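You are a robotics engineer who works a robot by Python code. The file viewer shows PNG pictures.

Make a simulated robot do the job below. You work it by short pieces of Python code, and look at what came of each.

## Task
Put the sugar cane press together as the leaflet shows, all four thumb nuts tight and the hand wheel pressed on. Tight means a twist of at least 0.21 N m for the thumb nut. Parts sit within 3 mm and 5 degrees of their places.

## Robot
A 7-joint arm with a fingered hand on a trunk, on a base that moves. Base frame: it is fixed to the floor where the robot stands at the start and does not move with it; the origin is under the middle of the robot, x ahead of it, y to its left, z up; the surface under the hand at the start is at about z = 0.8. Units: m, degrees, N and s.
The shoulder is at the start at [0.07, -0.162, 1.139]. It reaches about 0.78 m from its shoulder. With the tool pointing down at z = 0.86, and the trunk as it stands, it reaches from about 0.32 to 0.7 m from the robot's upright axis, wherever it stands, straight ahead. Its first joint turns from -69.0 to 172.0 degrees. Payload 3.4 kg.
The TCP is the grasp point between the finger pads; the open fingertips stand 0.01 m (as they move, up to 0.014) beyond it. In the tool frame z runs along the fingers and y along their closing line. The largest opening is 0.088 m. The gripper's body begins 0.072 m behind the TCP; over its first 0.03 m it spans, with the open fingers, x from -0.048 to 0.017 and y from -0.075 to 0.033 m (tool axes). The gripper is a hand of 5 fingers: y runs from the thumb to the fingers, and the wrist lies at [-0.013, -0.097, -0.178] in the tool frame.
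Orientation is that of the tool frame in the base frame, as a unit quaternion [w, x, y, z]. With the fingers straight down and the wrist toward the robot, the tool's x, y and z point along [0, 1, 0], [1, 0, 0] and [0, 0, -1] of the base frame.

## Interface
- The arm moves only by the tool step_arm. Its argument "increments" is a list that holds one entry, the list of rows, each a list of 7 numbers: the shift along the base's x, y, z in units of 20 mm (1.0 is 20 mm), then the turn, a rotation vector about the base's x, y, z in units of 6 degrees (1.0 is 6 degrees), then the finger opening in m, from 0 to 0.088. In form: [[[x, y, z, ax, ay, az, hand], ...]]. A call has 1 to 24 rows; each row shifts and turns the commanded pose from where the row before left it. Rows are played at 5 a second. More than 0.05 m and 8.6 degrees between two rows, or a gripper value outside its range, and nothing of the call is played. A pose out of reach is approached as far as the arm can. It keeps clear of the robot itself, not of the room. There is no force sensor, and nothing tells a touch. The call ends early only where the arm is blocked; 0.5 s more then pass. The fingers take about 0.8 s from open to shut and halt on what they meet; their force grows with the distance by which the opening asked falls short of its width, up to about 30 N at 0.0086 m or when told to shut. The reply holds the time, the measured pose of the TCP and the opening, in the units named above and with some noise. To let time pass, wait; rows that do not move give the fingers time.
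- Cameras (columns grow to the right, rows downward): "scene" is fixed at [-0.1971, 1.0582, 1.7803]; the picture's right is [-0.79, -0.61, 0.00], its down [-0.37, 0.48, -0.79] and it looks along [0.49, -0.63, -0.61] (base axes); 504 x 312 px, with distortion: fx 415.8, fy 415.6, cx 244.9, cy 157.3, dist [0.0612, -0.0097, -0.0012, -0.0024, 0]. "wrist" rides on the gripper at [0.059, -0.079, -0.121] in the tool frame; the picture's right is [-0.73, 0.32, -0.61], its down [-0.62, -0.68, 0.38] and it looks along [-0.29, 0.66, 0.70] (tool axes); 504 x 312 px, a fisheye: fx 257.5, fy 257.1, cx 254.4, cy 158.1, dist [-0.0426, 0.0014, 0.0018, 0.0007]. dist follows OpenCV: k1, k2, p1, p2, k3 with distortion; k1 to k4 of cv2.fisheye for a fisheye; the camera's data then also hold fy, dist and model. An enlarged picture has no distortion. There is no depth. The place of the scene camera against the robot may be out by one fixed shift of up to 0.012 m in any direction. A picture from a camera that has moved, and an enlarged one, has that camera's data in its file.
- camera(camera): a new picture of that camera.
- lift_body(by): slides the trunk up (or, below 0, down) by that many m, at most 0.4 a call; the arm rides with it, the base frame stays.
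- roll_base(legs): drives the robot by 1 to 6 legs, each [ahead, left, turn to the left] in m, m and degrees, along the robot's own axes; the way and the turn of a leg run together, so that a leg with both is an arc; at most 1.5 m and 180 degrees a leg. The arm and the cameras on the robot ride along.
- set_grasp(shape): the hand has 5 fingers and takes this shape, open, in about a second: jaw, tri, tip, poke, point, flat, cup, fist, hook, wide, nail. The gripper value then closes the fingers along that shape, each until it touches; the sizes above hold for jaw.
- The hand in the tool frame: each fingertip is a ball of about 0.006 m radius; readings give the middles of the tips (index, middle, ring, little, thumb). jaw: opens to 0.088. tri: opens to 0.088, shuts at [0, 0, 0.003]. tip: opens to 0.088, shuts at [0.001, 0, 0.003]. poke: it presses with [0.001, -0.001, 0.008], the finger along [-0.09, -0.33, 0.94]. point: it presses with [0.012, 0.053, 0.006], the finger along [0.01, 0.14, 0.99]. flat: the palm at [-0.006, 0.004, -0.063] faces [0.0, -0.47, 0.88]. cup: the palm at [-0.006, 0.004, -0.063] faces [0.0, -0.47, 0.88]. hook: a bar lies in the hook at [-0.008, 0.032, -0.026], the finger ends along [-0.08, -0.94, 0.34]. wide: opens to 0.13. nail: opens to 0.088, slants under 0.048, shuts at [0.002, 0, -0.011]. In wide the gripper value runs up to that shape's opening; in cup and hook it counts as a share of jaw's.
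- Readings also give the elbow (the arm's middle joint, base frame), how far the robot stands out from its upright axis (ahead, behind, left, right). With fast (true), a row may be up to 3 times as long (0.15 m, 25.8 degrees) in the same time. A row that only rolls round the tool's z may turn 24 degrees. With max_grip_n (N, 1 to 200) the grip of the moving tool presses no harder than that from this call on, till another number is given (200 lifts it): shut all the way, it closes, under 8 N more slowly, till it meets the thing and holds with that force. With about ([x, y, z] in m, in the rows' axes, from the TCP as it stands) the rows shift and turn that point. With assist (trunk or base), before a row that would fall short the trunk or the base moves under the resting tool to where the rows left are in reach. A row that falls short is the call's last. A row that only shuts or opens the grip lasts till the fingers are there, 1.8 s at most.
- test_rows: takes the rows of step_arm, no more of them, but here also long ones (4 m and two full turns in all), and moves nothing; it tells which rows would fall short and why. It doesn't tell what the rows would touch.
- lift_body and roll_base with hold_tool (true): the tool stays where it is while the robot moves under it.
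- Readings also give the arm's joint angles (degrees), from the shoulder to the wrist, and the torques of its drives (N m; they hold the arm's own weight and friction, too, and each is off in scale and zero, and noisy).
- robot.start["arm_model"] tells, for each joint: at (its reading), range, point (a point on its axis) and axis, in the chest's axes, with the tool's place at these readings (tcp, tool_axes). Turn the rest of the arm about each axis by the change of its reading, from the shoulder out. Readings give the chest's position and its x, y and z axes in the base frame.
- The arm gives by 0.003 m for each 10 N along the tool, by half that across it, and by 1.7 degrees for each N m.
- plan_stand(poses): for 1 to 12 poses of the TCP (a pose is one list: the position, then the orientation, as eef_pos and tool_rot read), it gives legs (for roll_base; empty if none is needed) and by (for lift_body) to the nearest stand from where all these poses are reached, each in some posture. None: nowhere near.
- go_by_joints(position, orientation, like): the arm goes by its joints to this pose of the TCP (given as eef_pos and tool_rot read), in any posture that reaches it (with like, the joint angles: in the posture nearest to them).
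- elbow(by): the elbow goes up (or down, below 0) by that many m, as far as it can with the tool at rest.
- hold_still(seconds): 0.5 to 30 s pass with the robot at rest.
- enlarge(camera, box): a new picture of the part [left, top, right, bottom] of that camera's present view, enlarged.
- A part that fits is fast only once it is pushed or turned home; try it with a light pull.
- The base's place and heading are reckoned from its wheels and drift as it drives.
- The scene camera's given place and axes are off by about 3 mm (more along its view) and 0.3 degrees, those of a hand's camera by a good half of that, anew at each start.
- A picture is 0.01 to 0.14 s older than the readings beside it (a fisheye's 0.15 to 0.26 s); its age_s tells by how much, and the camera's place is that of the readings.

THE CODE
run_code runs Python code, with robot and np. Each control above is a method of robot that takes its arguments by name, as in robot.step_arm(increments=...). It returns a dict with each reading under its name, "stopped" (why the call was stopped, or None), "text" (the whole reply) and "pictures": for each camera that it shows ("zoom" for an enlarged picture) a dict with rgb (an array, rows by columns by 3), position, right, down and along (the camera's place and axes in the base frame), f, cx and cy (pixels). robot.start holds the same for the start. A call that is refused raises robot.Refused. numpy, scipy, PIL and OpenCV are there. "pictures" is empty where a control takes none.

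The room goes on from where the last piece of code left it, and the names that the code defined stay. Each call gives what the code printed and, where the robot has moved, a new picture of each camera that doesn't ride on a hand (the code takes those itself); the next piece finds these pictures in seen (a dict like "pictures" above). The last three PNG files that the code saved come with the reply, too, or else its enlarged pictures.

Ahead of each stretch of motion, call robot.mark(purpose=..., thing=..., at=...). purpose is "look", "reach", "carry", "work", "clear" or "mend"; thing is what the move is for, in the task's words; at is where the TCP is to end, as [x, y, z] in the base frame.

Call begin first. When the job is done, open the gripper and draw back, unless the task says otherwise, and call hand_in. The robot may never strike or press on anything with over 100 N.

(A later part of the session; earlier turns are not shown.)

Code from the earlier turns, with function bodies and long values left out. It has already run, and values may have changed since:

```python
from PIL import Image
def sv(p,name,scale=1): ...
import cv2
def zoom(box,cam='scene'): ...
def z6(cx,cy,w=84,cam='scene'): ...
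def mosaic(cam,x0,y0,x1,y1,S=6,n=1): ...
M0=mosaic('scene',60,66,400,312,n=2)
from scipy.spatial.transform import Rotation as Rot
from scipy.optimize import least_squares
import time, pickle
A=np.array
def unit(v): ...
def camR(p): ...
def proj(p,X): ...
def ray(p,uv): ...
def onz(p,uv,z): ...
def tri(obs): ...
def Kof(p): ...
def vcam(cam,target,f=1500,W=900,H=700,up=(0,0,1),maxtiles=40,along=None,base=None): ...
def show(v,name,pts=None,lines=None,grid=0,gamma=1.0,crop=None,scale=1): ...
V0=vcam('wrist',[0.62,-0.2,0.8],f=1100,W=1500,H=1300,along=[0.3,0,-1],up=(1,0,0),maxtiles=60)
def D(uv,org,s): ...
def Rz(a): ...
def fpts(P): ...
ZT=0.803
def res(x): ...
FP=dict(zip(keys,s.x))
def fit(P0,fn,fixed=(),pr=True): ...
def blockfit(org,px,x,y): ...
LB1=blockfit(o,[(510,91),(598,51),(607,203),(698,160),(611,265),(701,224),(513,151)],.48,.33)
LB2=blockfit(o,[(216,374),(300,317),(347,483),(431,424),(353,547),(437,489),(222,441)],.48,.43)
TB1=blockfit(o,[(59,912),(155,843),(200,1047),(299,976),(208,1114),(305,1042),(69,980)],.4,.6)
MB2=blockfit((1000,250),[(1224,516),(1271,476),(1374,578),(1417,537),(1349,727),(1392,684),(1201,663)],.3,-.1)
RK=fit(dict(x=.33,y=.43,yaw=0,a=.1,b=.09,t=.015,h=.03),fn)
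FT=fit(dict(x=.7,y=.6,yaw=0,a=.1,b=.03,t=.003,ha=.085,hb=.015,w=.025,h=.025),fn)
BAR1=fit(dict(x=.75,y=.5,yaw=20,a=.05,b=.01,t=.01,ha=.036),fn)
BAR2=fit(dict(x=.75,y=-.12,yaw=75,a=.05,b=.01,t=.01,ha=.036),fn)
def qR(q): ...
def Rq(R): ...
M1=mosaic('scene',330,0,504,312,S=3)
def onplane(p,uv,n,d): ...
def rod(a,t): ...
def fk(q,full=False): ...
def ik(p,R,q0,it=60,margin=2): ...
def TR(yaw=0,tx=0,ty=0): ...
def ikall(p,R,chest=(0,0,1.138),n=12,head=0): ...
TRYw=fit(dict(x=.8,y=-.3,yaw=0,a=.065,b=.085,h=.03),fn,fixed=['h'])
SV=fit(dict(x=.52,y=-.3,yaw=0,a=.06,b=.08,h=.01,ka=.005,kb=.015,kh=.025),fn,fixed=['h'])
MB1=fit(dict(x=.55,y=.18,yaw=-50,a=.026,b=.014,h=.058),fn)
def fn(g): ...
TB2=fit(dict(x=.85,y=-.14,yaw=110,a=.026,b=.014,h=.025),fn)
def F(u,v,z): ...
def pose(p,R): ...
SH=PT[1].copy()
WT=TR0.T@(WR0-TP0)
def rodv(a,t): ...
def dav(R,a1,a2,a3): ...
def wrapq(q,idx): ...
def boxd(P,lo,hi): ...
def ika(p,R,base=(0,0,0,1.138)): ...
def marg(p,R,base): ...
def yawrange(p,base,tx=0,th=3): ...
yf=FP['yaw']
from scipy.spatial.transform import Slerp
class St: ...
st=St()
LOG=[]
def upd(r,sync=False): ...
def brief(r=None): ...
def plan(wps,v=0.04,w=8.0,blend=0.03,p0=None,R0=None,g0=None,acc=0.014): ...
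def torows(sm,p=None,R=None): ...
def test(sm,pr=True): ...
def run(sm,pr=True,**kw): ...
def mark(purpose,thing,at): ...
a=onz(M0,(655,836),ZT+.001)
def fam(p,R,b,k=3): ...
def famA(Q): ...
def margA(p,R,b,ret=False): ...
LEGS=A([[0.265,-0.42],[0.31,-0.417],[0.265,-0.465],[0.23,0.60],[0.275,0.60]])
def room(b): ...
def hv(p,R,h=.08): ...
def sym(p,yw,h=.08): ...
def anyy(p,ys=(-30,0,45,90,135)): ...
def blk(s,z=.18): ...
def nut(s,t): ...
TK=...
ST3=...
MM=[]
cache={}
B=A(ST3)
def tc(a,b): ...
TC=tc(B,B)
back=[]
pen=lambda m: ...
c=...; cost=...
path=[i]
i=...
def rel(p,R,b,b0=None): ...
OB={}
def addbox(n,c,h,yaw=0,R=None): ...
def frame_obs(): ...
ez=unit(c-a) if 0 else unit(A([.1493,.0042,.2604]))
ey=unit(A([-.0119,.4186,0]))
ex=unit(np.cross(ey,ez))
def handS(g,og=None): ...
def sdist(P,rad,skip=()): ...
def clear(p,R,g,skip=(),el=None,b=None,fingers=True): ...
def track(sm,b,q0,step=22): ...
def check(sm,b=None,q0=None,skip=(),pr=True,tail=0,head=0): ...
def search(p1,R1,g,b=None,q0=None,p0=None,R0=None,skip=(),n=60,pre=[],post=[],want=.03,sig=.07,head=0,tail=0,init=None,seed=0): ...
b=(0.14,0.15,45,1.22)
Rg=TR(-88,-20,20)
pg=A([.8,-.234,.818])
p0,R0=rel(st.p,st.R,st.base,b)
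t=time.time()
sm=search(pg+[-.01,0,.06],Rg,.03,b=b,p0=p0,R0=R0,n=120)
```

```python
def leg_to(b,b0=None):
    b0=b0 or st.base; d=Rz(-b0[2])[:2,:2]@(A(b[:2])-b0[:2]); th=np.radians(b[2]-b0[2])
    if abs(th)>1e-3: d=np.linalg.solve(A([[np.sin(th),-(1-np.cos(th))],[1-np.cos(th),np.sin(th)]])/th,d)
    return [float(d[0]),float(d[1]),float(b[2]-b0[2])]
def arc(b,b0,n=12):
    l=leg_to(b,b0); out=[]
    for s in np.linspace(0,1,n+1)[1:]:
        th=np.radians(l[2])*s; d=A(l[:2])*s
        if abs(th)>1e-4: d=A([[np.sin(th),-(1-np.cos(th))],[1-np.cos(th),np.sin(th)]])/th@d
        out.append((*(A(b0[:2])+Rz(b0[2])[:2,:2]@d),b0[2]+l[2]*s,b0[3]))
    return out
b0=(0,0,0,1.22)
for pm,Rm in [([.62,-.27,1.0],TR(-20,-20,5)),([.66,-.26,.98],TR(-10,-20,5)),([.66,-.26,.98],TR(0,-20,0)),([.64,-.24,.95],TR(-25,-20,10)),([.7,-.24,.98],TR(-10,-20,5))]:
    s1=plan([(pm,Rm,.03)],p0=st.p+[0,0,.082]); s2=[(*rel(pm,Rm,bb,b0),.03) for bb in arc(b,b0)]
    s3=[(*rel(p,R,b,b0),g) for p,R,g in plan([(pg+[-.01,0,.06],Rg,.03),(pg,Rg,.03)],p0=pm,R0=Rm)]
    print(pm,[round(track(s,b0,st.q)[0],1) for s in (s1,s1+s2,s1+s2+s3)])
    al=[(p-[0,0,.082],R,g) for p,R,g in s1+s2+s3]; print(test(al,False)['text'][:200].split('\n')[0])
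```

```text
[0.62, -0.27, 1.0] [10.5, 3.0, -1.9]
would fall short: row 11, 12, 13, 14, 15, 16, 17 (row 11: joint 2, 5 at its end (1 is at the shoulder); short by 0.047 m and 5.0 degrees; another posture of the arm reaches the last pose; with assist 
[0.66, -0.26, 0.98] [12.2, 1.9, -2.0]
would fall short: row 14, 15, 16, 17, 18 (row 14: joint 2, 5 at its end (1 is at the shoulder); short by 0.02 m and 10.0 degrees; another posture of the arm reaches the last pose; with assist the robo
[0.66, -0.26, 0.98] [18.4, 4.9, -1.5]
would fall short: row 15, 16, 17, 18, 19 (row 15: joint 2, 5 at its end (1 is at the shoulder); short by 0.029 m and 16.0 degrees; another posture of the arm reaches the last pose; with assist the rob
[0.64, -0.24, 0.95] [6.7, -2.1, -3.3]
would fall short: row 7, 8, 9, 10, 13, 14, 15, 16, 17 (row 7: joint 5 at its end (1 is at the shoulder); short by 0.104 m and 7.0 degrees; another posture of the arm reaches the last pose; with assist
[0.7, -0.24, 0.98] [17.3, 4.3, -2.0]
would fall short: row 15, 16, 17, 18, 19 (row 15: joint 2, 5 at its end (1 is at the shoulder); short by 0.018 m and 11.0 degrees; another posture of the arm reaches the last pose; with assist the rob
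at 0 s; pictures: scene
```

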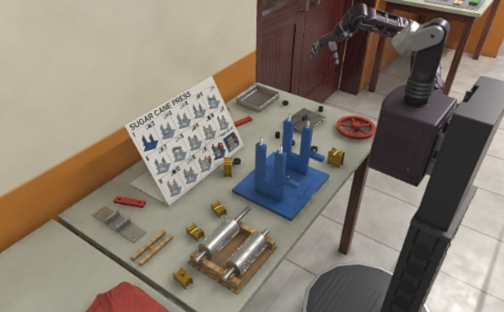

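```python
for z in (.6,.7,.8,.85,.9): print(z,onz(M1,(237,672),z),onz(M1,(355,715),z),onz(M1,(433,562),z))
for uv in [(1460,1400),(1560,1250),(1785,1175),(1985,1250)]: print(onz(M0,uv,.15),onz(M0,uv,.25))
```

```text
0.6 [-0.0143 -0.2056  0.6   ] [-0.1559 -0.2244  0.6   ] [-0.1559 -0.5832  0.6   ]
0.7 [-0.0298 -0.0985  0.7   ] [-0.1594 -0.1157  0.7   ] [-0.1594 -0.4442  0.7   ]
0.8 [-0.0453  0.0086  0.8   ] [-0.1629 -0.0071  0.8   ] [-0.1629 -0.3051  0.8   ]
0.85 [-0.053   0.0621  0.85  ] [-0.1647  0.0473  0.85  ] [-0.1647 -0.2355  0.85  ]
0.9 [-0.0607  0.1156  0.9   ] [-0.1664  0.1016  0.9   ] [-0.1664 -0.166   0.9   ]
[0.2598 0.0469 0.15  ] [0.2318 0.109  0.25  ]
[ 0.2681 -0.1156  0.15  ] [ 0.2396 -0.0436  0.25  ]
[ 0.1611 -0.2907  0.15  ] [ 0.1392 -0.208   0.25  ]
[ 0.0051 -0.3201  0.15  ] [-0.0073 -0.2356  0.25  ]
at 0 s; pictures: none, as the robot has not moved
```

```python
print(onz(M1,(315,378),1.214),onz(M1,(372,300),1.214))
def room(b):
    c=A(b[:2]); R=Rz(b[2])[:2,:2]
    leg=np.linalg.norm(LEGS-c,axis=1).min()-0.262
    col=A([[-.17,.13],[-.17,-.13],[-.06,.13],[-.06,-.13]])@R.T+c; edge=(0.215-0.032*col[:,1]-col[:,0]).min()
    ch=A([[.12,.09],[.12,-.09],[.14,0],[.12,-.2],[.07,-.21],[-.04,.09],[-.04,-.09]])@R.T+c
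    P=np.c_[ch,np.full(len(ch),b[3]-.135)]; P[3:5,2]=b[3]-.06
    fr=min(boxd(P,A([.325,0,.8]),A([.44,.205,1.05])).min(),boxd(P,A([.27,0,.8]),A([.44,.205,.96])).min())
    return min(leg,edge,fr)
out=[]
for x in (.12,.135,.15,.165):
  for y in (.1,.15,.2):
    for h in (25,32,40,48):
        bb=(x,y,h,1.22)
        if room(bb)>.04: out.append((round(min(margA(pg,Rg,bb),margA(pg+[-.01,0,.06],Rg,bb)),1),bb,round(room(bb),3)))
print(sorted(out)[::-1][:6])
```

```text
[-0.0396  0.0904  1.214 ] [-0.0383 -0.0709  1.214 ]
[(np.float64(13.4), (0.135, 0.15, 40, 1.22), np.float64(0.042)), (np.float64(10.7), (0.135, 0.15, 32, 1.22), np.float64(0.054)), (np.float64(9.6), (0.12, 0.1, 40, 1.22), np.float64(0.059)), (np.float64(9.3), (0.15, 0.2, 32, 1.22), np.float64(0.043)), (np.float64(8.4), (0.12, 0.1, 32, 1.22), np.float64(0.066)), (np.float64(8.3), (0.15, 0.15, 32, 1.22), np.float64(0.043))]
at 0 s; pictures: none, as the robot has not moved
```

```python
def drive(b,**kw):
    r=robot.roll_base(legs=[leg_to(b)],**kw); upd(r,sync=True); brief(); return r
def lift(z,**kw):
    r=robot.lift_body(by=float(z-st.base[3]),**kw); upd(r,sync=True); brief(); return r
def shape(s):
    r=robot.set_grasp(shape=s); upd(r); st.g=0.088; st.shape=s; print(s,r['gripper_width'],r['fingertips']); return r
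mark('reach','tray',pg)
shape('tri'); lift(1.22); r=drive((0.135,0.15,40,1.22)); print(r['text'])
r=robot.camera(camera='wrist'); W1=r['pictures']['wrist']; sv(W1,'w.png',2)
```

```text
tri 0.0865 [[0.0073, 0.049, 0.0023], [-0.0069, 0.0492, 0.0028], [-0.0214, -0.0058, -0.0415], [-0.0309, -0.007, -0.046], [0.0003, -0.0498, 0.0007]]
t 2.5 p [ 0.4695 -0.2827  1.1935] dp [0. 0. 0.] dr [0. 0. 0.] w 0.0865 q [ 120   72  -95  114  -96   81 -138] el [ 0.18 -0.45  1.28] base [ 0.002 -0.001 -0.2    1.222] 
t 5.1 p [0.6744 0.254  1.1947] dp [0. 0. 0.] dr [0. 0. 0.] w 0.0865 q [ 120   72  -95  114  -96   81 -138] el [ 0.57 -0.06  1.28] base [ 0.136  0.15  41.5    1.223] 
time_s: 5.1
eef_pos: [0.6744, 0.254, 1.1947]
tool_rot: [-0.001, 0.41, 0.912, -0.001]
gripper_width: 0.0865
shape: tri
fingertips: [[0.0073, 0.049, 0.0023], [-0.0069, 0.0492, 0.0028], [-0.0203, -0.0058, -0.046], [-0.031, -0.0069, -0.0508], [0.0003, -0.0498, 0.0007]]
joint angles: [120.4, 71.5, -94.7, 113.5, -96.3, 80.9, -137.5]
joint torques: [7.27, -4.39, 5.28, -2.26, -0.33, -0.27, 0.09]
elbow: [0.5653, -0.0622, 1.2841]
trunk travel left (down, up): [-0.709, 0.231]
robot x, y, heading: [0.1359, 0.1499, 41.5]
stands out: [0.534, 0.261, 0.261, 0.513]
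chest position: [0.138, 0.1514, 1.223]
chest axes: [[0.7479, 0.6639, -0.0008], [-0.6638, 0.7479, 0.0018], [0.0018, -0.0008, 1.0]]
at 5 s; pictures: scene, w.png
```

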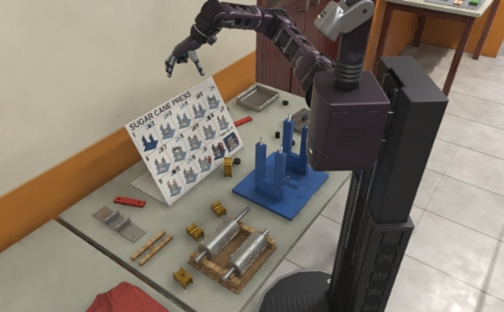

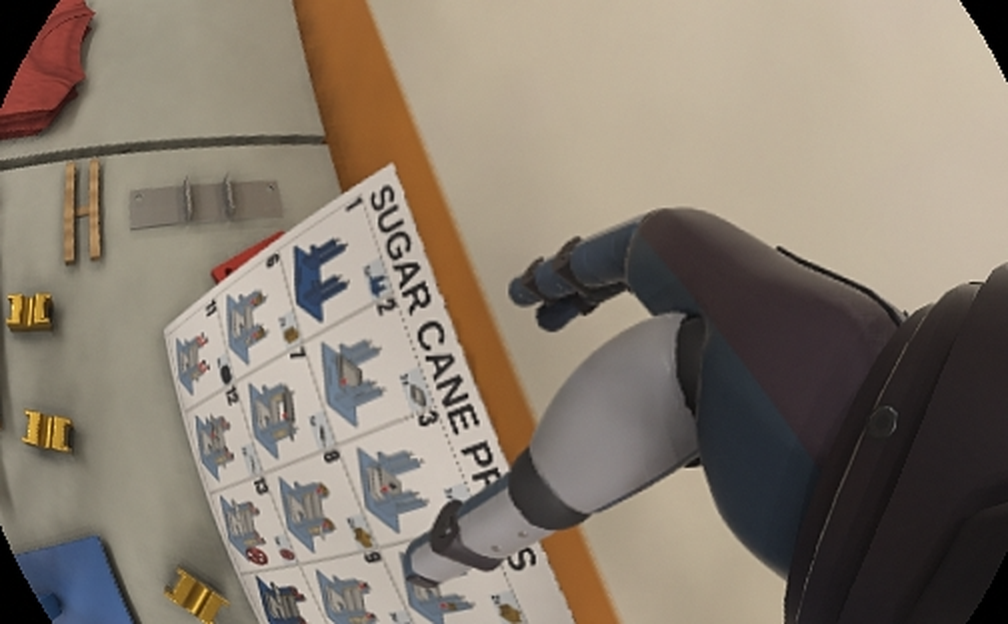

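```python
V1=vcam('wrist',[0.55,0.42,0.8],f=1500,W=1400,H=1100,along=[-0.1,0.2,-1],up=(1,0,0),maxtiles=60); print(V1['n'])
def boxlines(c,h,R):
    c=A(c); s=A([[1,1],[1,-1],[-1,-1],[-1,1],[1,1]]); L=[np.c_[s,np.full(5,z)]*h@R.T+c for z in(-1,1)]
    return L+[A([L[0][i],L[1][i]]) for i in range(4)]
show(V1,'a.png',lines=sum([boxlines(*OB[n]) for n in('LB1','LB2','FT','fbase')],[]))
```

```text
6
at 5 s; pictures: a.png
```

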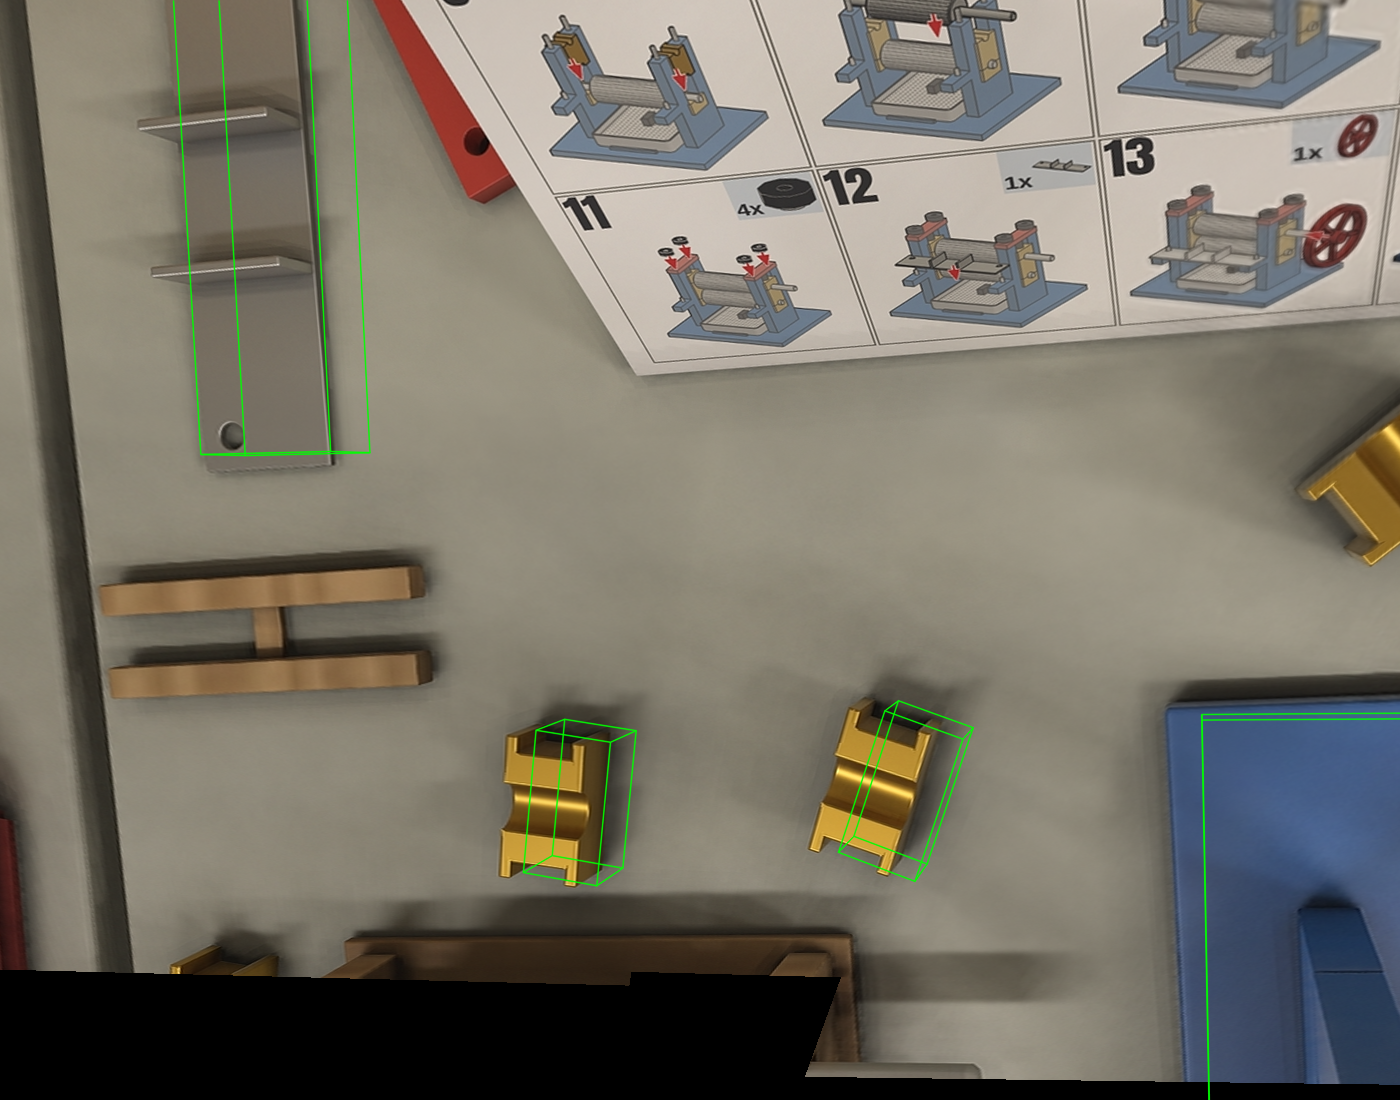

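```python
from scipy.ndimage import map_coordinates
def bx(lo,hi): return (A(lo,float),A(hi,float))
def bedges(b,skipz=None):
    lo,hi=b; E=[]
    for ax in range(3):
        o=[k for k in range(3) if k!=ax]
        for s in((0,0),(0,1),(1,0),(1,1)):
            p=np.zeros(3); p[o[0]]=(lo,hi)[s[0]][o[0]]; p[o[1]]=(lo,hi)[s[1]][o[1]]; q=p.copy(); p[ax]=lo[ax]; q[ax]=hi[ax]
            if skipz is not None and ax!=2 and abs(p[2]-(lo,hi)[skipz][2])<1e-9: continue
            E.append([p,q])
    return E
def poly(P,closed=True):
    P=A(P,float); return [[P[i],P[(i+1)%len(P)]] for i in range(len(P)-(0 if closed else 1))]
def circ(c,r,n=24,ax=2,ph=0):
    t=np.arange(n)*2*np.pi/n+ph; P=np.zeros((n,3)); o=[k for k in range(3) if k!=ax]; P[:,o[0]]=r*np.cos(t); P[:,o[1]]=r*np.sin(t); return poly(P+c)
def cylsil(c0,c1,r,eye):
    c0=A(c0,float); c1=A(c1,float); a=unit(c1-c0); d=eye-c0; d=d-a*(d@a); L=np.linalg.norm(d); d=d/L; n=np.cross(a,d); k=min(r/L,1)
    return [[c0+o,c1+o] for o in (r*(d*k+s*n*np.sqrt(1-k*k)) for s in(1,-1))]
def m_frame(g,eye):
    B=[bx([-g.bu,-g.bv,0],[g.bu,g.bv,g.bt])]; E=bedges(B[0])
    for s in(1,-1):
        v=s*g.sv
        b=bx([-g.uo,v-g.pw,g.bt],[g.uo,v+g.pw,g.sill]); B.append(b); E+=[e for e in bedges(b) if not(e[0][2]==g.sill and e[1][2]==g.sill)]
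        E+=[[A([-g.ui,v+k*g.pw,g.sill]),A([g.ui,v+k*g.pw,g.sill])] for k in(1,-1)]
        b=bx([-g.au,v-g.aw,g.az-g.at],[-g.uo,v+g.aw,g.az]); B.append(b); E+=[e for e in bedges(b) if not(e[0][0]==-g.uo and e[1][0]==-g.uo)]
        E+=cylsil([-g.pu,v,g.az+.001],[-g.pu,v,g.pz-.004],g.pr,eye); B.append(bx([-g.pu-.003,v-.003,g.az],[-g.pu+.003,v+.003,g.pz]))
        for t in(1,-1):
            b=bx([min(t*g.ui,t*g.uo),v-g.pw,g.sill],[max(t*g.ui,t*g.uo),v+g.pw,g.top]); B.append(b); E+=bedges(b,0)
            E+=cylsil([t*g.su,v,g.top+.001],[t*g.su,v,g.stud-.003],g.sr,eye); B.append(bx([t*g.su-.0026,v-.0026,g.top],[t*g.su+.0026,v+.0026,g.stud]))
    return E,B
def m_block(g,eye):
    a,b,h,ai,bi=g.a,g.b,g.h,g.ai,g.bi
    B=[bx([-ai,-b,0],[ai,b,h])]+[bx([-a,min(s*b,s*bi),0],[a,max(s*b,s*bi),h]) for s in(1,-1)]; E=[]
    for t in(1,-1):
        O=A([[.010,b],[a,b],[a,bi],[ai,bi],[ai,-bi],[a,-bi],[a,-b],[.010,-b]])*[t,1]
        for z in(0,h): E+=poly(np.c_[O,np.full(8,z)],False)
        E+=[[A([*o,0]),A([*o,h])] for o in O[1:7]]
    return E,B
def m_ft(g,eye):
    B=[bx([-g.a,-g.b,0],[g.a,g.b,g.t])]+[bx([s*g.w-g.wt,-g.b,g.t],[s*g.w+g.wt,g.b,g.h]) for s in(1,-1)]
    return bedges(B[0],0)+bedges(B[1],0)+bedges(B[2],0)+circ([g.ha,g.hb,g.t],g.hr,12)+circ([-g.ha,g.hb,g.t],g.hr,12),B
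def m_bar(g,eye):
    B=[bx([-g.a,-g.b,0],[g.a,g.b,g.t])]; return bedges(B[0])+circ([g.ha,0,g.t],g.hr,12)+circ([-g.ha,0,g.t],g.hr,12),B
def m_tray(g,eye):
    a,b,h,r=g.a,g.b,g.h,.009; E=[]
    for s in(1,-1):
        for z,o in((h,0),(0.001,0)):
            E+=[[A([s*(a-o),-b+r,z]),A([s*(a-o),b-r,z])],[A([-a+r,s*(b-o),z]),A([a-r,s*(b-o),z])]]
    B=[bx([-a,-b,0],[a,b,.002])]+[bx([min(s*a,s*(a-.001)),-b,0],[max(s*a,s*(a-.001)),b,h-.001]) for s in(1,-1)]+[bx([-a,min(s*b,s*(b-.001)),0],[a,max(s*b,s*(b-.001)),h-.001]) for s in(1,-1)]
    return E,B
def m_sieve(g,eye):
    B=[bx([-g.a,-g.b,g.h-.0015],[g.a,g.b,g.h]),bx([-g.ka,-g.kb,g.h],[g.ka,g.kb,g.kh])]; return bedges(B[0],0)[:0]+poly([[g.a,g.b,g.h],[-g.a,g.b,g.h],[-g.a,-g.b,g.h],[g.a,-g.b,g.h]])+bedges(B[1]),B
class Obj:
    def __init__(o,fn,shape,p,yaw=0,R=None): o.fn=fn; o.s=shape; o.p=A(p,float); o.R=Rz(yaw) if R is None else R
    def geo(o,eye,s=None,p=None,R=None):
        p=o.p if p is None else p; R=o.R if R is None else R
        E,B=o.fn(type('o',(),o.s if s is None else s),(eye-p)@R); return A(E)@R.T+p,B
    def ypr(o): return Rot.from_matrix(o.R).as_euler('ZYX',degrees=True)
    def __repr__(o): return 'p=%s ypr=%s'%(o.p.round(4),o.ypr().round(2))
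def sub(P): return {k:float(v) for k,v in P.items() if k not in('x','y','yaw')}
W={}
W['frame']=Obj(m_frame,dict(sub(FP),sr=.004,pr=.004),[FP['x'],FP['y'],ZT],FP['yaw'])
SB=dict(a=.026,b=.014,ai=.020,bi=.0105)
for n,P,h in(('LB1',LB1,.0245),('LB2',LB2,.0245),('TB1',TB1,.025),('TB2',TB2,.025),('MB1',MB1,.0575),('MB2',MB2,.0575)): W[n]=Obj(m_block,dict(SB,h=h),[P['x'],P['y'],ZT],P['yaw'])
W['FT']=Obj(m_ft,dict(sub(FT),wt=.002,hr=.005),[FT['x'],FT['y'],ZT],FT['yaw'])
for n,P in(('BAR1',BAR1),('BAR2',BAR2)): W[n]=Obj(m_bar,dict(sub(BAR1),hr=.0047),[P['x'],P['y'],ZT],P['yaw'])
W['tray']=Obj(m_tray,sub(TRYw),[TRYw['x'],TRYw['y'],ZT],TRYw['yaw']); W['sieve']=Obj(m_sieve,sub(SV),[SV['x'],SV['y'],ZT],SV['yaw'])
def occluded(C,X,objs,spheres=None,eps=.0004):
    occ=np.zeros(len(X),bool)
    Bs=[]
    for o in objs:
        for lo,hi in o.geo(C)[1]: Bs.append((o.p,o.R,lo+eps,hi-eps))
    for n in('leaflet','roll1','roll2','rack'):
        if n in OB and n not in W: c,h,R=OB[n]; Bs.append((c,R,-h,h))
    for p,R,lo,hi in Bs:
        c=(C-p)@R; d=(X-p)@R-c; d=np.where(np.abs(d)<1e-12,1e-12,d); t1=(lo-c)/d; t2=(hi-c)/d
        tn=np.minimum(t1,t2).max(1); tf=np.maximum(t1,t2).min(1); occ|=(tn<tf)&(tn<1)&(tf>0)
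    if spheres is not None:
        d=X-C; L2=(d*d).sum(1)
        for s in spheres:
            if np.linalg.norm(s[:3]-C)<s[3]+.004: continue
            t=np.clip(d@(s[:3]-C)/L2,0,1); occ|=np.linalg.norm(C+d*t[:,None]-s[:3],axis=1)<s[3]
    return occ
def prep(v,sig):
    key='g%.1f'%sig
    if key not in v:
        im=cv2.GaussianBlur(np.sqrt(v['rgb'].astype(np.float32))*16,(0,0),sig); v[key]=im
        v['valid']=cv2.erode((v['rgb'].sum(2)>0).astype(np.uint8),np.ones((9,9),np.uint8))
    return v[key]
def samples(v,o,step=7):
    E,_=o.geo(v['position']); a=proj(v,E[:,0]); b=proj(v,E[:,1]); L=np.linalg.norm(a-b,axis=1); idx=[]; ts=[]
    fr=((E-v['position'])@v['along']).min(1)>.02
    for i in np.where(fr)[0]:
        n=int(min(L[i]/step,60))
        if n<1 and L[i]>3: n=1
        idx+=[i]*n; ts+=list((np.arange(n)+.5)/max(n,1))
    idx=A(idx,int); ts=A(ts)[:,None]
    if not len(idx): return idx,ts,np.zeros((0,2)),np.zeros((0,2))
    X=E[idx,0]*(1-ts)+E[idx,1]*ts; uv=proj(v,X); H,Wd=v['rgb'].shape[:2]
    ok=(uv[:,0]>6)&(uv[:,0]<Wd-7)&(uv[:,1]>6)&(uv[:,1]<H-7); prep(v,1.0)
    ok[ok]&=v['valid'][uv[ok,1].astype(int),uv[ok,0].astype(int)]>0
    ok[ok]&=~occluded(v['position'],X[ok],list(W.values()),v.get('hand'))
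    d=(b-a)[idx]; d/=np.linalg.norm(d,axis=1)[:,None]+1e-9
    return idx[ok],ts[ok],uv[ok],np.stack([-d[ok,1],d[ok,0]],1)
def profile(v,uv,n,rng_,sig=1.0):
    im=prep(v,sig); s=np.arange(-rng_-1,rng_+1.01,.5); tg=np.stack([n[:,1],-n[:,0]],1); acc=0
    for k in(-2,0,2):
        P=uv[:,None]+n[:,None]*s[None,:,None]+tg[:,None]*k
        acc=acc+cv2.remap(im,P[...,0].astype(np.float32),P[...,1].astype(np.float32),cv2.INTER_LINEAR,borderMode=cv2.BORDER_REPLICATE)/3
    return s[1:-1],np.linalg.norm(acc[:,2:]-acc[:,:-2],axis=2)
def match(v,uv,n,rng_):
    s,g=profile(v,uv,n,rng_); pk=np.zeros_like(g,bool); pk[:,1:-1]=(g[:,1:-1]>=g[:,:-2])&(g[:,1:-1]>g[:,2:])
    sc=np.where(pk,np.sqrt(g)*np.exp(-.5*(s/(rng_*.8))**2),0); j=np.clip(sc.argmax(1),1,len(s)-2); i=np.arange(len(j))
    den=g[i,j-1]-2*g[i,j]+g[i,j+1]; off=np.clip(.5*(g[i,j-1]-g[i,j+1])/np.where(np.abs(den)<1e-6,-1e-6,den),-1,1)
    return s[j]+off*.5,np.where(pk[i,j],np.clip((g[i,j]-1.2)/5,0,1),0)
def efit(pairs,apply,x0,scale,ranges=(10,6,4,3,2.5),prior=None,pr=True):
    """pairs: (view,obj); apply(x) sets the state of views and objects"""
    x=A(x0,float); scale=A(scale,float)
    for rg_ in ranges:
        apply(x); dat=[]
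        for v,o in pairs:
            idx,ts,uv,n=samples(v,o)
            if len(idx)<2: continue
            d,w=match(v,uv,n,rg_); k=w>0; dat.append((v,o,idx[k],ts[k],uv[k]+n[k]*d[k,None],n[k],np.sqrt(w[k])))
        def res(y):
            apply(y*scale); out=[]
            for v,o,idx,ts,tg,n,w in dat:
                E,_=o.geo(v['position']); out.append(((proj(v,E[idx,0]*(1-ts)+E[idx,1]*ts)-tg)*n).sum(1)*w)
            r=np.concatenate(out); c=max(rg_/4,.8); r=np.sign(r)*c*np.sqrt(np.log1p((r/c)**2))
            return np.r_[r,(prior(y*scale) if prior else []),(y-x/scale)*.02]
        s=least_squares(res,x/scale,diff_step=None,max_nfev=6,jac=lambda y:(lambda r0:np.stack([(res(y+np.eye(len(y))[i]*1e-3)-r0)/1e-3 for i in range(len(y))],1))(res(y))); x=s.x*scale
    apply(x); sd=np.sqrt(np.diag(np.linalg.pinv(s.jac.T@s.jac)))*scale*2
    if pr: print('fit n',[len(d[2]) for d in dat],'rms %.2f'%np.sqrt(np.mean(s.fun**2)))
    return x,sd
def escore(v,o,sig=2.):
    idx,ts,uv,n=samples(v,o); return idx,ts,n
def coarse(v,objs,span=.02,stepm=.001,axes=((1,0,0),(0,1,0))):
    "shift of the objects that fits the edges best"
    X=[];N=[]
    for o in objs:
        idx,ts,uv,n=samples(v,o,10)
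        if len(idx): E,_=o.geo(v['position']); X.append(E[idx,0]*(1-ts)+E[idx,1]*ts); N.append(n)
    X=np.vstack(X); N=np.vstack(N); im=prep(v,1.0); gx=cv2.Sobel(im,-1,1,0)/8; gy=cv2.Sobel(im,-1,0,1)/8
    sg=max(1.,stepm*v['f']/np.linalg.norm(X-v['position'],axis=1).mean()*.5)
    J=np.stack([(gx*gx).sum(2),(gx*gy).sum(2),(gy*gy).sum(2)],2)*v['valid'][...,None]; J=J/(np.sqrt(J[...,0]+J[...,2])+3)[...,None]**1.7; J=cv2.GaussianBlur(J,(0,0),sg); best=(-1,None)
    for a in np.arange(-span,span+1e-9,stepm):
        for b in np.arange(-span,span+1e-9,stepm):
            d=a*A(axes[0],float)+b*A(axes[1],float); uv=proj(v,X+d).astype(np.float32); j=cv2.remap(J,uv[None,:,0],uv[None,:,1],cv2.INTER_LINEAR)[0]
            s=(j[:,0]*N[:,0]**2+2*j[:,1]*N[:,0]*N[:,1]+j[:,2]*N[:,1]**2).sum()
            if s>best[0]: best=(s,d)
    return best[1]
def draw(v,name,objs,**kw):
    L=[]
    for o in objs:
        idx,ts,uv,n=samples(v,o,kw.get('step',6)); L.append(uv)
    im=show(v,None,**{k:a for k,a in kw.items() if k!='step'}); sc=kw.get('scale',1); o0=A(kw['crop'][:2]) if kw.get('crop') is not None else 0
    for uv in np.vstack(L): cv2.circle(im,tuple(np.int32(((uv-o0+.5)*sc-.5)*16)),12,(0,255,0),-1,cv2.LINE_AA,4)
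    Image.fromarray(im).save(name)
# camera corrections
CAL=dict(wrist=np.zeros(6),scene=np.zeros(6)); st.od=np.zeros(3)
def fixcam(v,cal=None,od=None):
    if 'given' not in v: v['given']=(A(v['position'],float),camR(v),camR(v.get('raw',v))); v.setdefault('od',st.od.copy())
    C,R,R0=v['given']; cam=v.get('cam','scene'); c=CAL[cam] if cal is None else cal
    M=Rot.from_rotvec(R0.T@c[3:]).as_matrix(); C=C+R0.T@c[:3]
    if cam=='wrist':
        o=v['od'] if od is None else od; Z=Rz(o[2]); C=Z@C+[o[0],o[1],0]; M=Z@M
    v['position']=C; v['right'],v['down'],v['along']=R@M.T; return v
V0['od']=np.zeros(3); fixcam(V0); fixcam(V1); fixcam(M0)
objs=[W[n] for n in('frame','LB1','LB2','FT')]
t=time.time(); d=coarse(V1,objs); print(d,time.time()-t)
def ap(x): fixcam(V1,od=x)
x,sd=efit([(V1,o) for o in objs],ap,[-d[0],-d[1],0],[.001,.001,.1]); print(x,sd,time.time()-t)
draw(V1,'a.png',objs,crop=[100,0,1400,1100])
```

```text
[-0.002  0.01   0.   ] 1.0241076946258545
fit n [150, 91, 89, 146] rms 0.79
[-0.0061 -0.0037 -0.8288] [0.0002 0.0002 0.0284] 2.24062180519104
at 5 s; pictures: a.png
```

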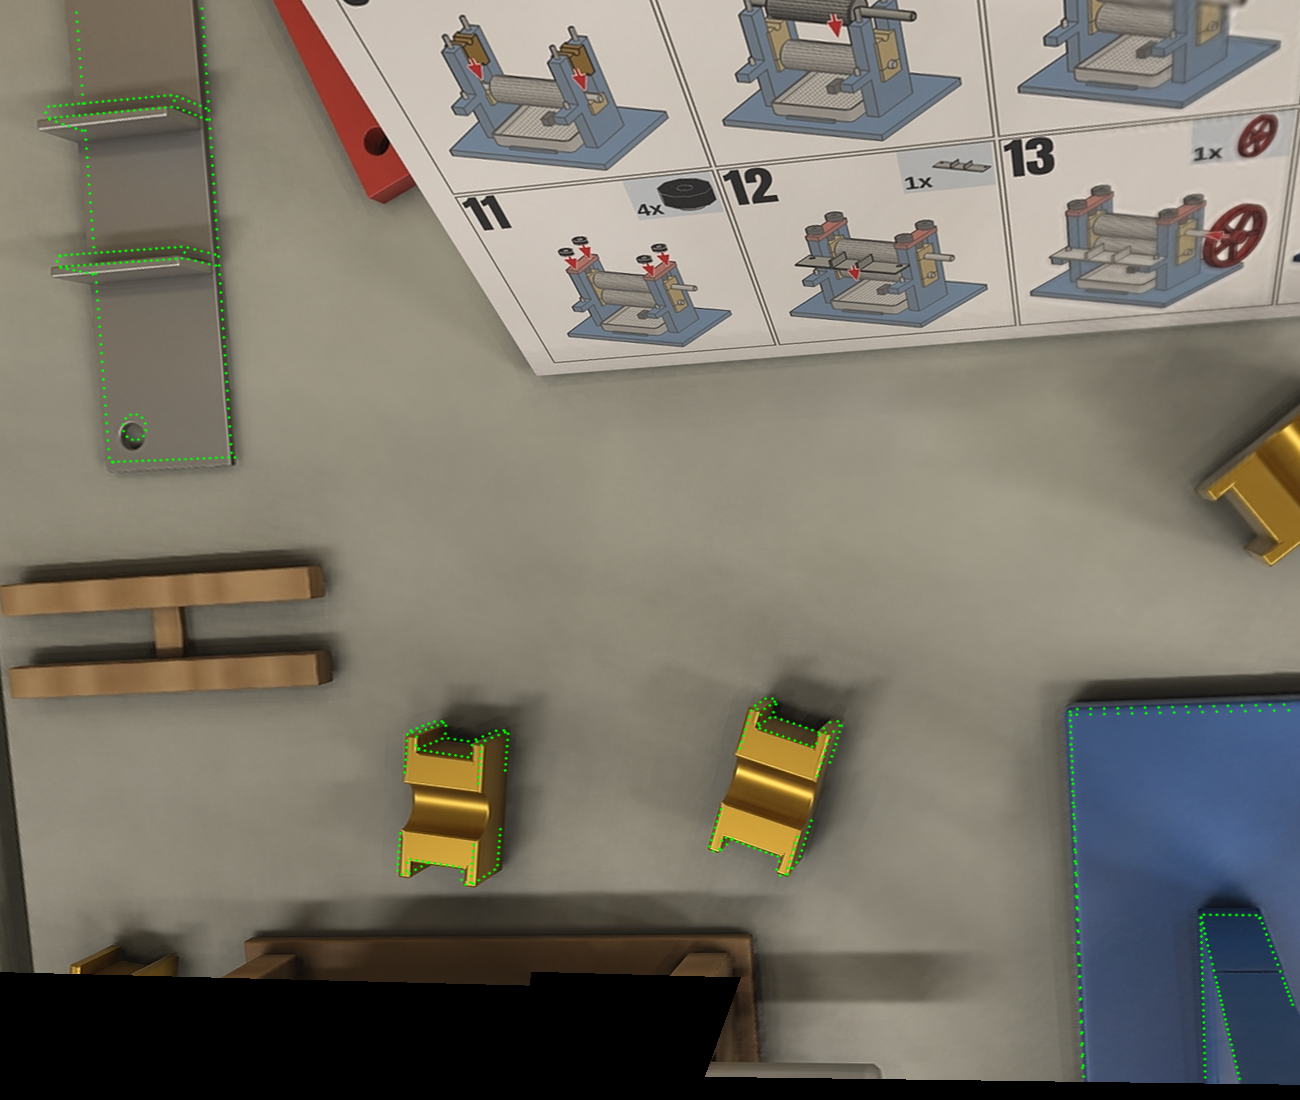

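```python
def upd(r,sync=False):
    st.r=r; Z=Rz(st.od[2]); d=A([st.od[0],st.od[1],0])
    st.mp=Z@A(r['eef_pos'])+d; st.mR=Z@qR(r['tool_rot']); st.q=A(r['joint angles'])
    b=r['robot x, y, heading']; c=Z@A(r['chest position'])+d; st.base=(c[0],c[1],b[2]+st.od[2],c[2]); st.el=Z@A(r['elbow'])+d
    if sync: st.p=st.mp.copy(); st.R=st.mR.copy()
    if not LOG or LOG[-1]['time_s']!=r['time_s']: LOG.append({k:v for k,v in r.items() if k not in('pictures','text')})
def setod(od):
    Z0=Rz(st.od[2]); p=Z0.T@(st.p-[st.od[0],st.od[1],0]); R=Z0.T@st.R; st.od=A(od,float); Z=Rz(od[2]); st.p=Z@p+[od[0],od[1],0]; st.R=Z@R; upd(st.r)
def torows(sm,p=None,R=None):
    p=st.p if p is None else p; R=st.R if R is None else R; rows=[]; Z=Rz(-st.od[2])
    for pp,RR,g in sm:
        rows.append([float(a) for a in np.r_[Z@(pp-p)/.02,Z@Rot.from_matrix(RR@R.T).as_rotvec(degrees=True)/6,g]]); p,R=pp,RR
    return rows
def test(sm,pr=True):
    k=int(np.ceil(len(sm)/24)); s2=sm[::-1][::k][::-1]
    r=robot.test_rows(increments=[torows(s2)]); t=r['text'].split('\n')[0]
    if pr: print('test(%d rows):'%len(sm),t[:220])
    return 'every row is in reach' in t
def mark(purpose,thing,at):
    at=Rz(-st.od[2])@(A(at,float)-[st.od[0],st.od[1],0]); robot.mark(purpose=purpose,thing=thing,at=[round(float(a),4) for a in at])
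def handS(g,og=None):
    Sx=[]; sh=getattr(st,'shape','jaw')
    for i,(x0,x1,zt) in enumerate(((.010,.007,.003),(-.006,-.008,.003),(-.022,-.023,0),(-.038,-.036,-.012))):
        k=A([x0,.027,-.058]); t=A([x1,g/2+.006,zt]); m=A([(x0+x1)/2,.033+g*.2,-.028+zt*.3])
        if (sh=='tri' and i>1) or (sh in('tip','nail') and i>0): m=A([x0,.016,-.028]); t=A([x1,-.006,-.044])
        Sx+=[[*k,.0105],[*(k+m)/2,.008],[*m,.008],[*(m+t)/2,.007],[*t,.006]]
    t=A([0,-g/2-.006,.002]); m=A([0,-.02-g*.2,-.035]); k=A([0,-.017,-.062])
    Sx+=[[*t,.0065],[*(t+m)/2,.008],[*m,.009],[*(m+k)/2,.012],[*k,.015]]
    for x in(.006,-.014,-.034):
        for y,z in((.012,-.073),(-.008,-.084),(-.028,-.096)): Sx.append([x,y,z,.014])
    Sx+=[[-.013,-.055,-.122,.036],[-.013,-.075,-.15,.04],[*WT,.047],[.064,-.091,-.134,.023],[.04,-.1,-.17,.02]]
    return A(Sx)
VS=[]
def look(cam,target,f=1500,W_=900,H_=700,up=(0,0,1),along=None,keep=True):
    t=A(target,float); 
    if cam=='wrist':
        Z=Rz(-st.od[2]); t=Z@(t-[st.od[0],st.od[1],0]); up=Z@A(up,float); along=None if along is None else Z@A(along,float)
    v=vcam(cam,t,f,W_,H_,up,60,along); fixcam(v)
    Sx=handS(st.r['gripper_width']); Sx=Sx[:36] if cam=='wrist' else Sx
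    v['hand']=np.c_[st.mp+Sx[:,:3]@st.mR.T,Sx[:,3]+.003]; v['tool']=(st.mp.copy(),st.mR.copy()); v['r']=LOG[-1]
    if cam=='scene':
        sh=Rz(st.base[2])@SH+[st.base[0],st.base[1],st.base[3]]; w=st.mp+st.mR@WT; ts=np.linspace(0,1,8)[:,None]
        v['hand']=np.vstack([v['hand'],np.c_[np.vstack([st.el+(w-st.el)*ts,sh+(st.el-sh)*ts]),np.full(16,.055)]])
    if keep: VS.append(v)
    return v
setod(V1['od']*0+x); V1['od']=x.copy(); brief()
Rg=TR(-88.3,-20,20); pg=A([.797,-.234,.818])
sm=search(pg+[-.015,0,.07],Rg,.03,n=200,want=.05,init=[-1.47,0.2,0,-0.7,0.7,0.9,1.2]); test(sm)
```

```text
t 5.1 p [0.6719 0.2405 1.1947] dp [0. 0. 0.] dr [0. 0. 0.] w 0.0865 q [ 120   72  -95  114  -96   81 -138] el [ 0.57 -0.06  1.28] base [ 0.134  0.146 40.671  1.223] 
via [0.6469 0.0242 1.0735] [-1.14  0.3   0.46 -0.64  1.44  0.9   1.2 ]
rows 24 margin 9.0 end q [  75   82 -124   69 -134   71  -23] clear [(0.044, 'tray', 20, 23), (0.045, 'leaflet', 44, 22), (0.051, 'leaflet', 44, 21)]
test(24 rows): every row is in reach
at 5 s; pictures: scene
```

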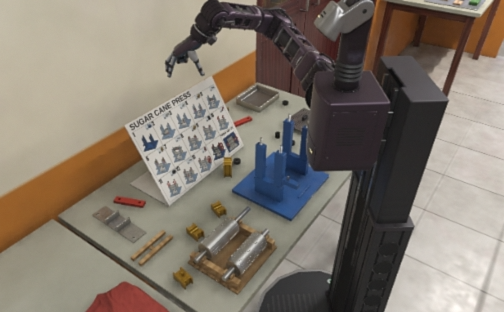

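```python
VS+= [V0,V1]
mark('reach','tray',pg)
run(sm[:16]); 
V2=look('wrist',[0.65,-0.28,0.8],f=1000,W_=1400,H_=1000); print(V2['n'])
draw(V2,'a.png',list(W.values()))
```

```text
t 9.6 p [ 0.7223 -0.1219  0.9703] dp [-0.4 -1.1  1. ] dr [ 0.1 -0.4  0.2] w 0.0289 q [ 124  129 -122  115 -149   67  -92] el [ 0.36 -0.2   1.11] base [ 0.132  0.143 40.671  1.224] 
7
at 10 s; pictures: scene, a.png
```

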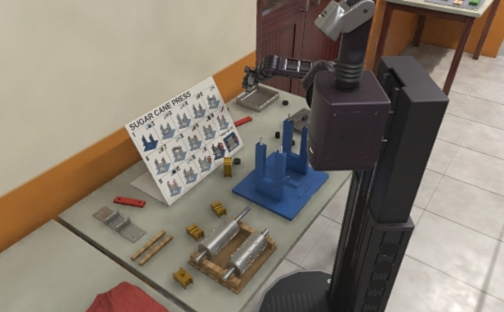

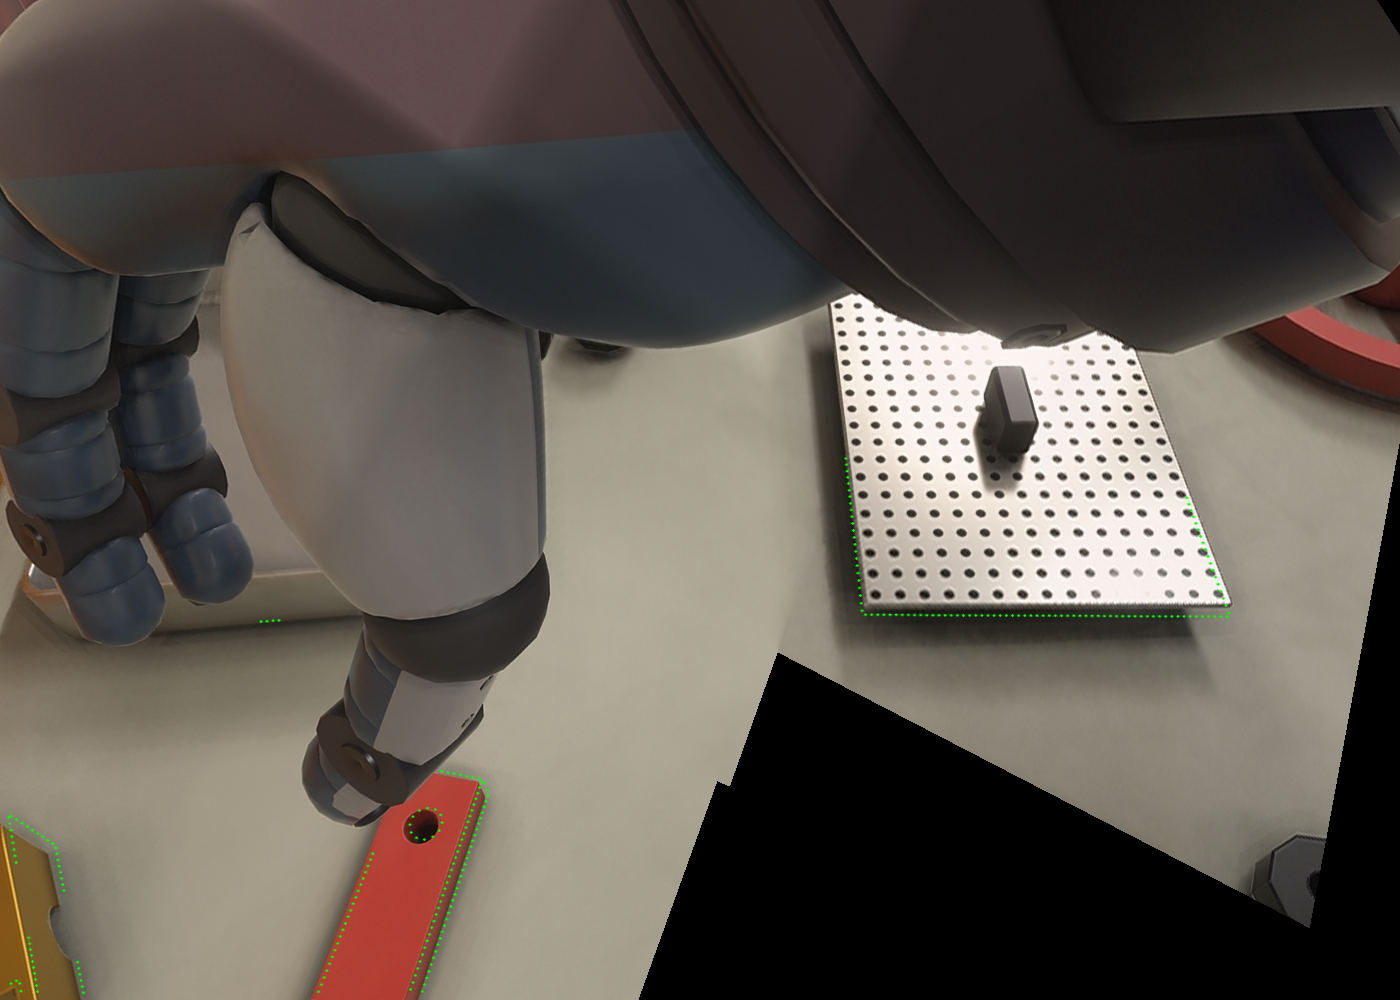

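```python
if test(sm[16:]):
    run(sm[16:])
    V3=look('wrist',[0.76,-0.25,0.82],f=900,W_=1200,H_=900)
    draw(V3,'a.png',list(W.values()))
    v=look('scene',st.mp+[0,0.05,0.02],f=2500,W_=600,H_=450); show(v,'b.png',scale=2,gamma=.7,pts=st.mp+A(st.r['fingertips'])@st.mR.T)
    print(st.r['fingertips'])
```

```text
test(8 rows): every row is in reach
t 12.4 p [ 0.7805 -0.2346  0.8875] dp [-1.5 -0.6 -0.5] dr [-0.2  0.1  0. ] w 0.0289 q [  95   81 -148   71 -131   71  -21] el [ 0.55 -0.11  1.2 ] base [ 0.133  0.144 40.671  1.22 ] 
[[0.0067, 0.0211, 0.0031], [-0.0069, 0.0206, 0.003], [-0.0212, -0.0053, -0.0474], [-0.0298, -0.0071, -0.0526], [0.0002, -0.0207, 0.0026]]
at 12 s; pictures: scene, a.png, b.png
```

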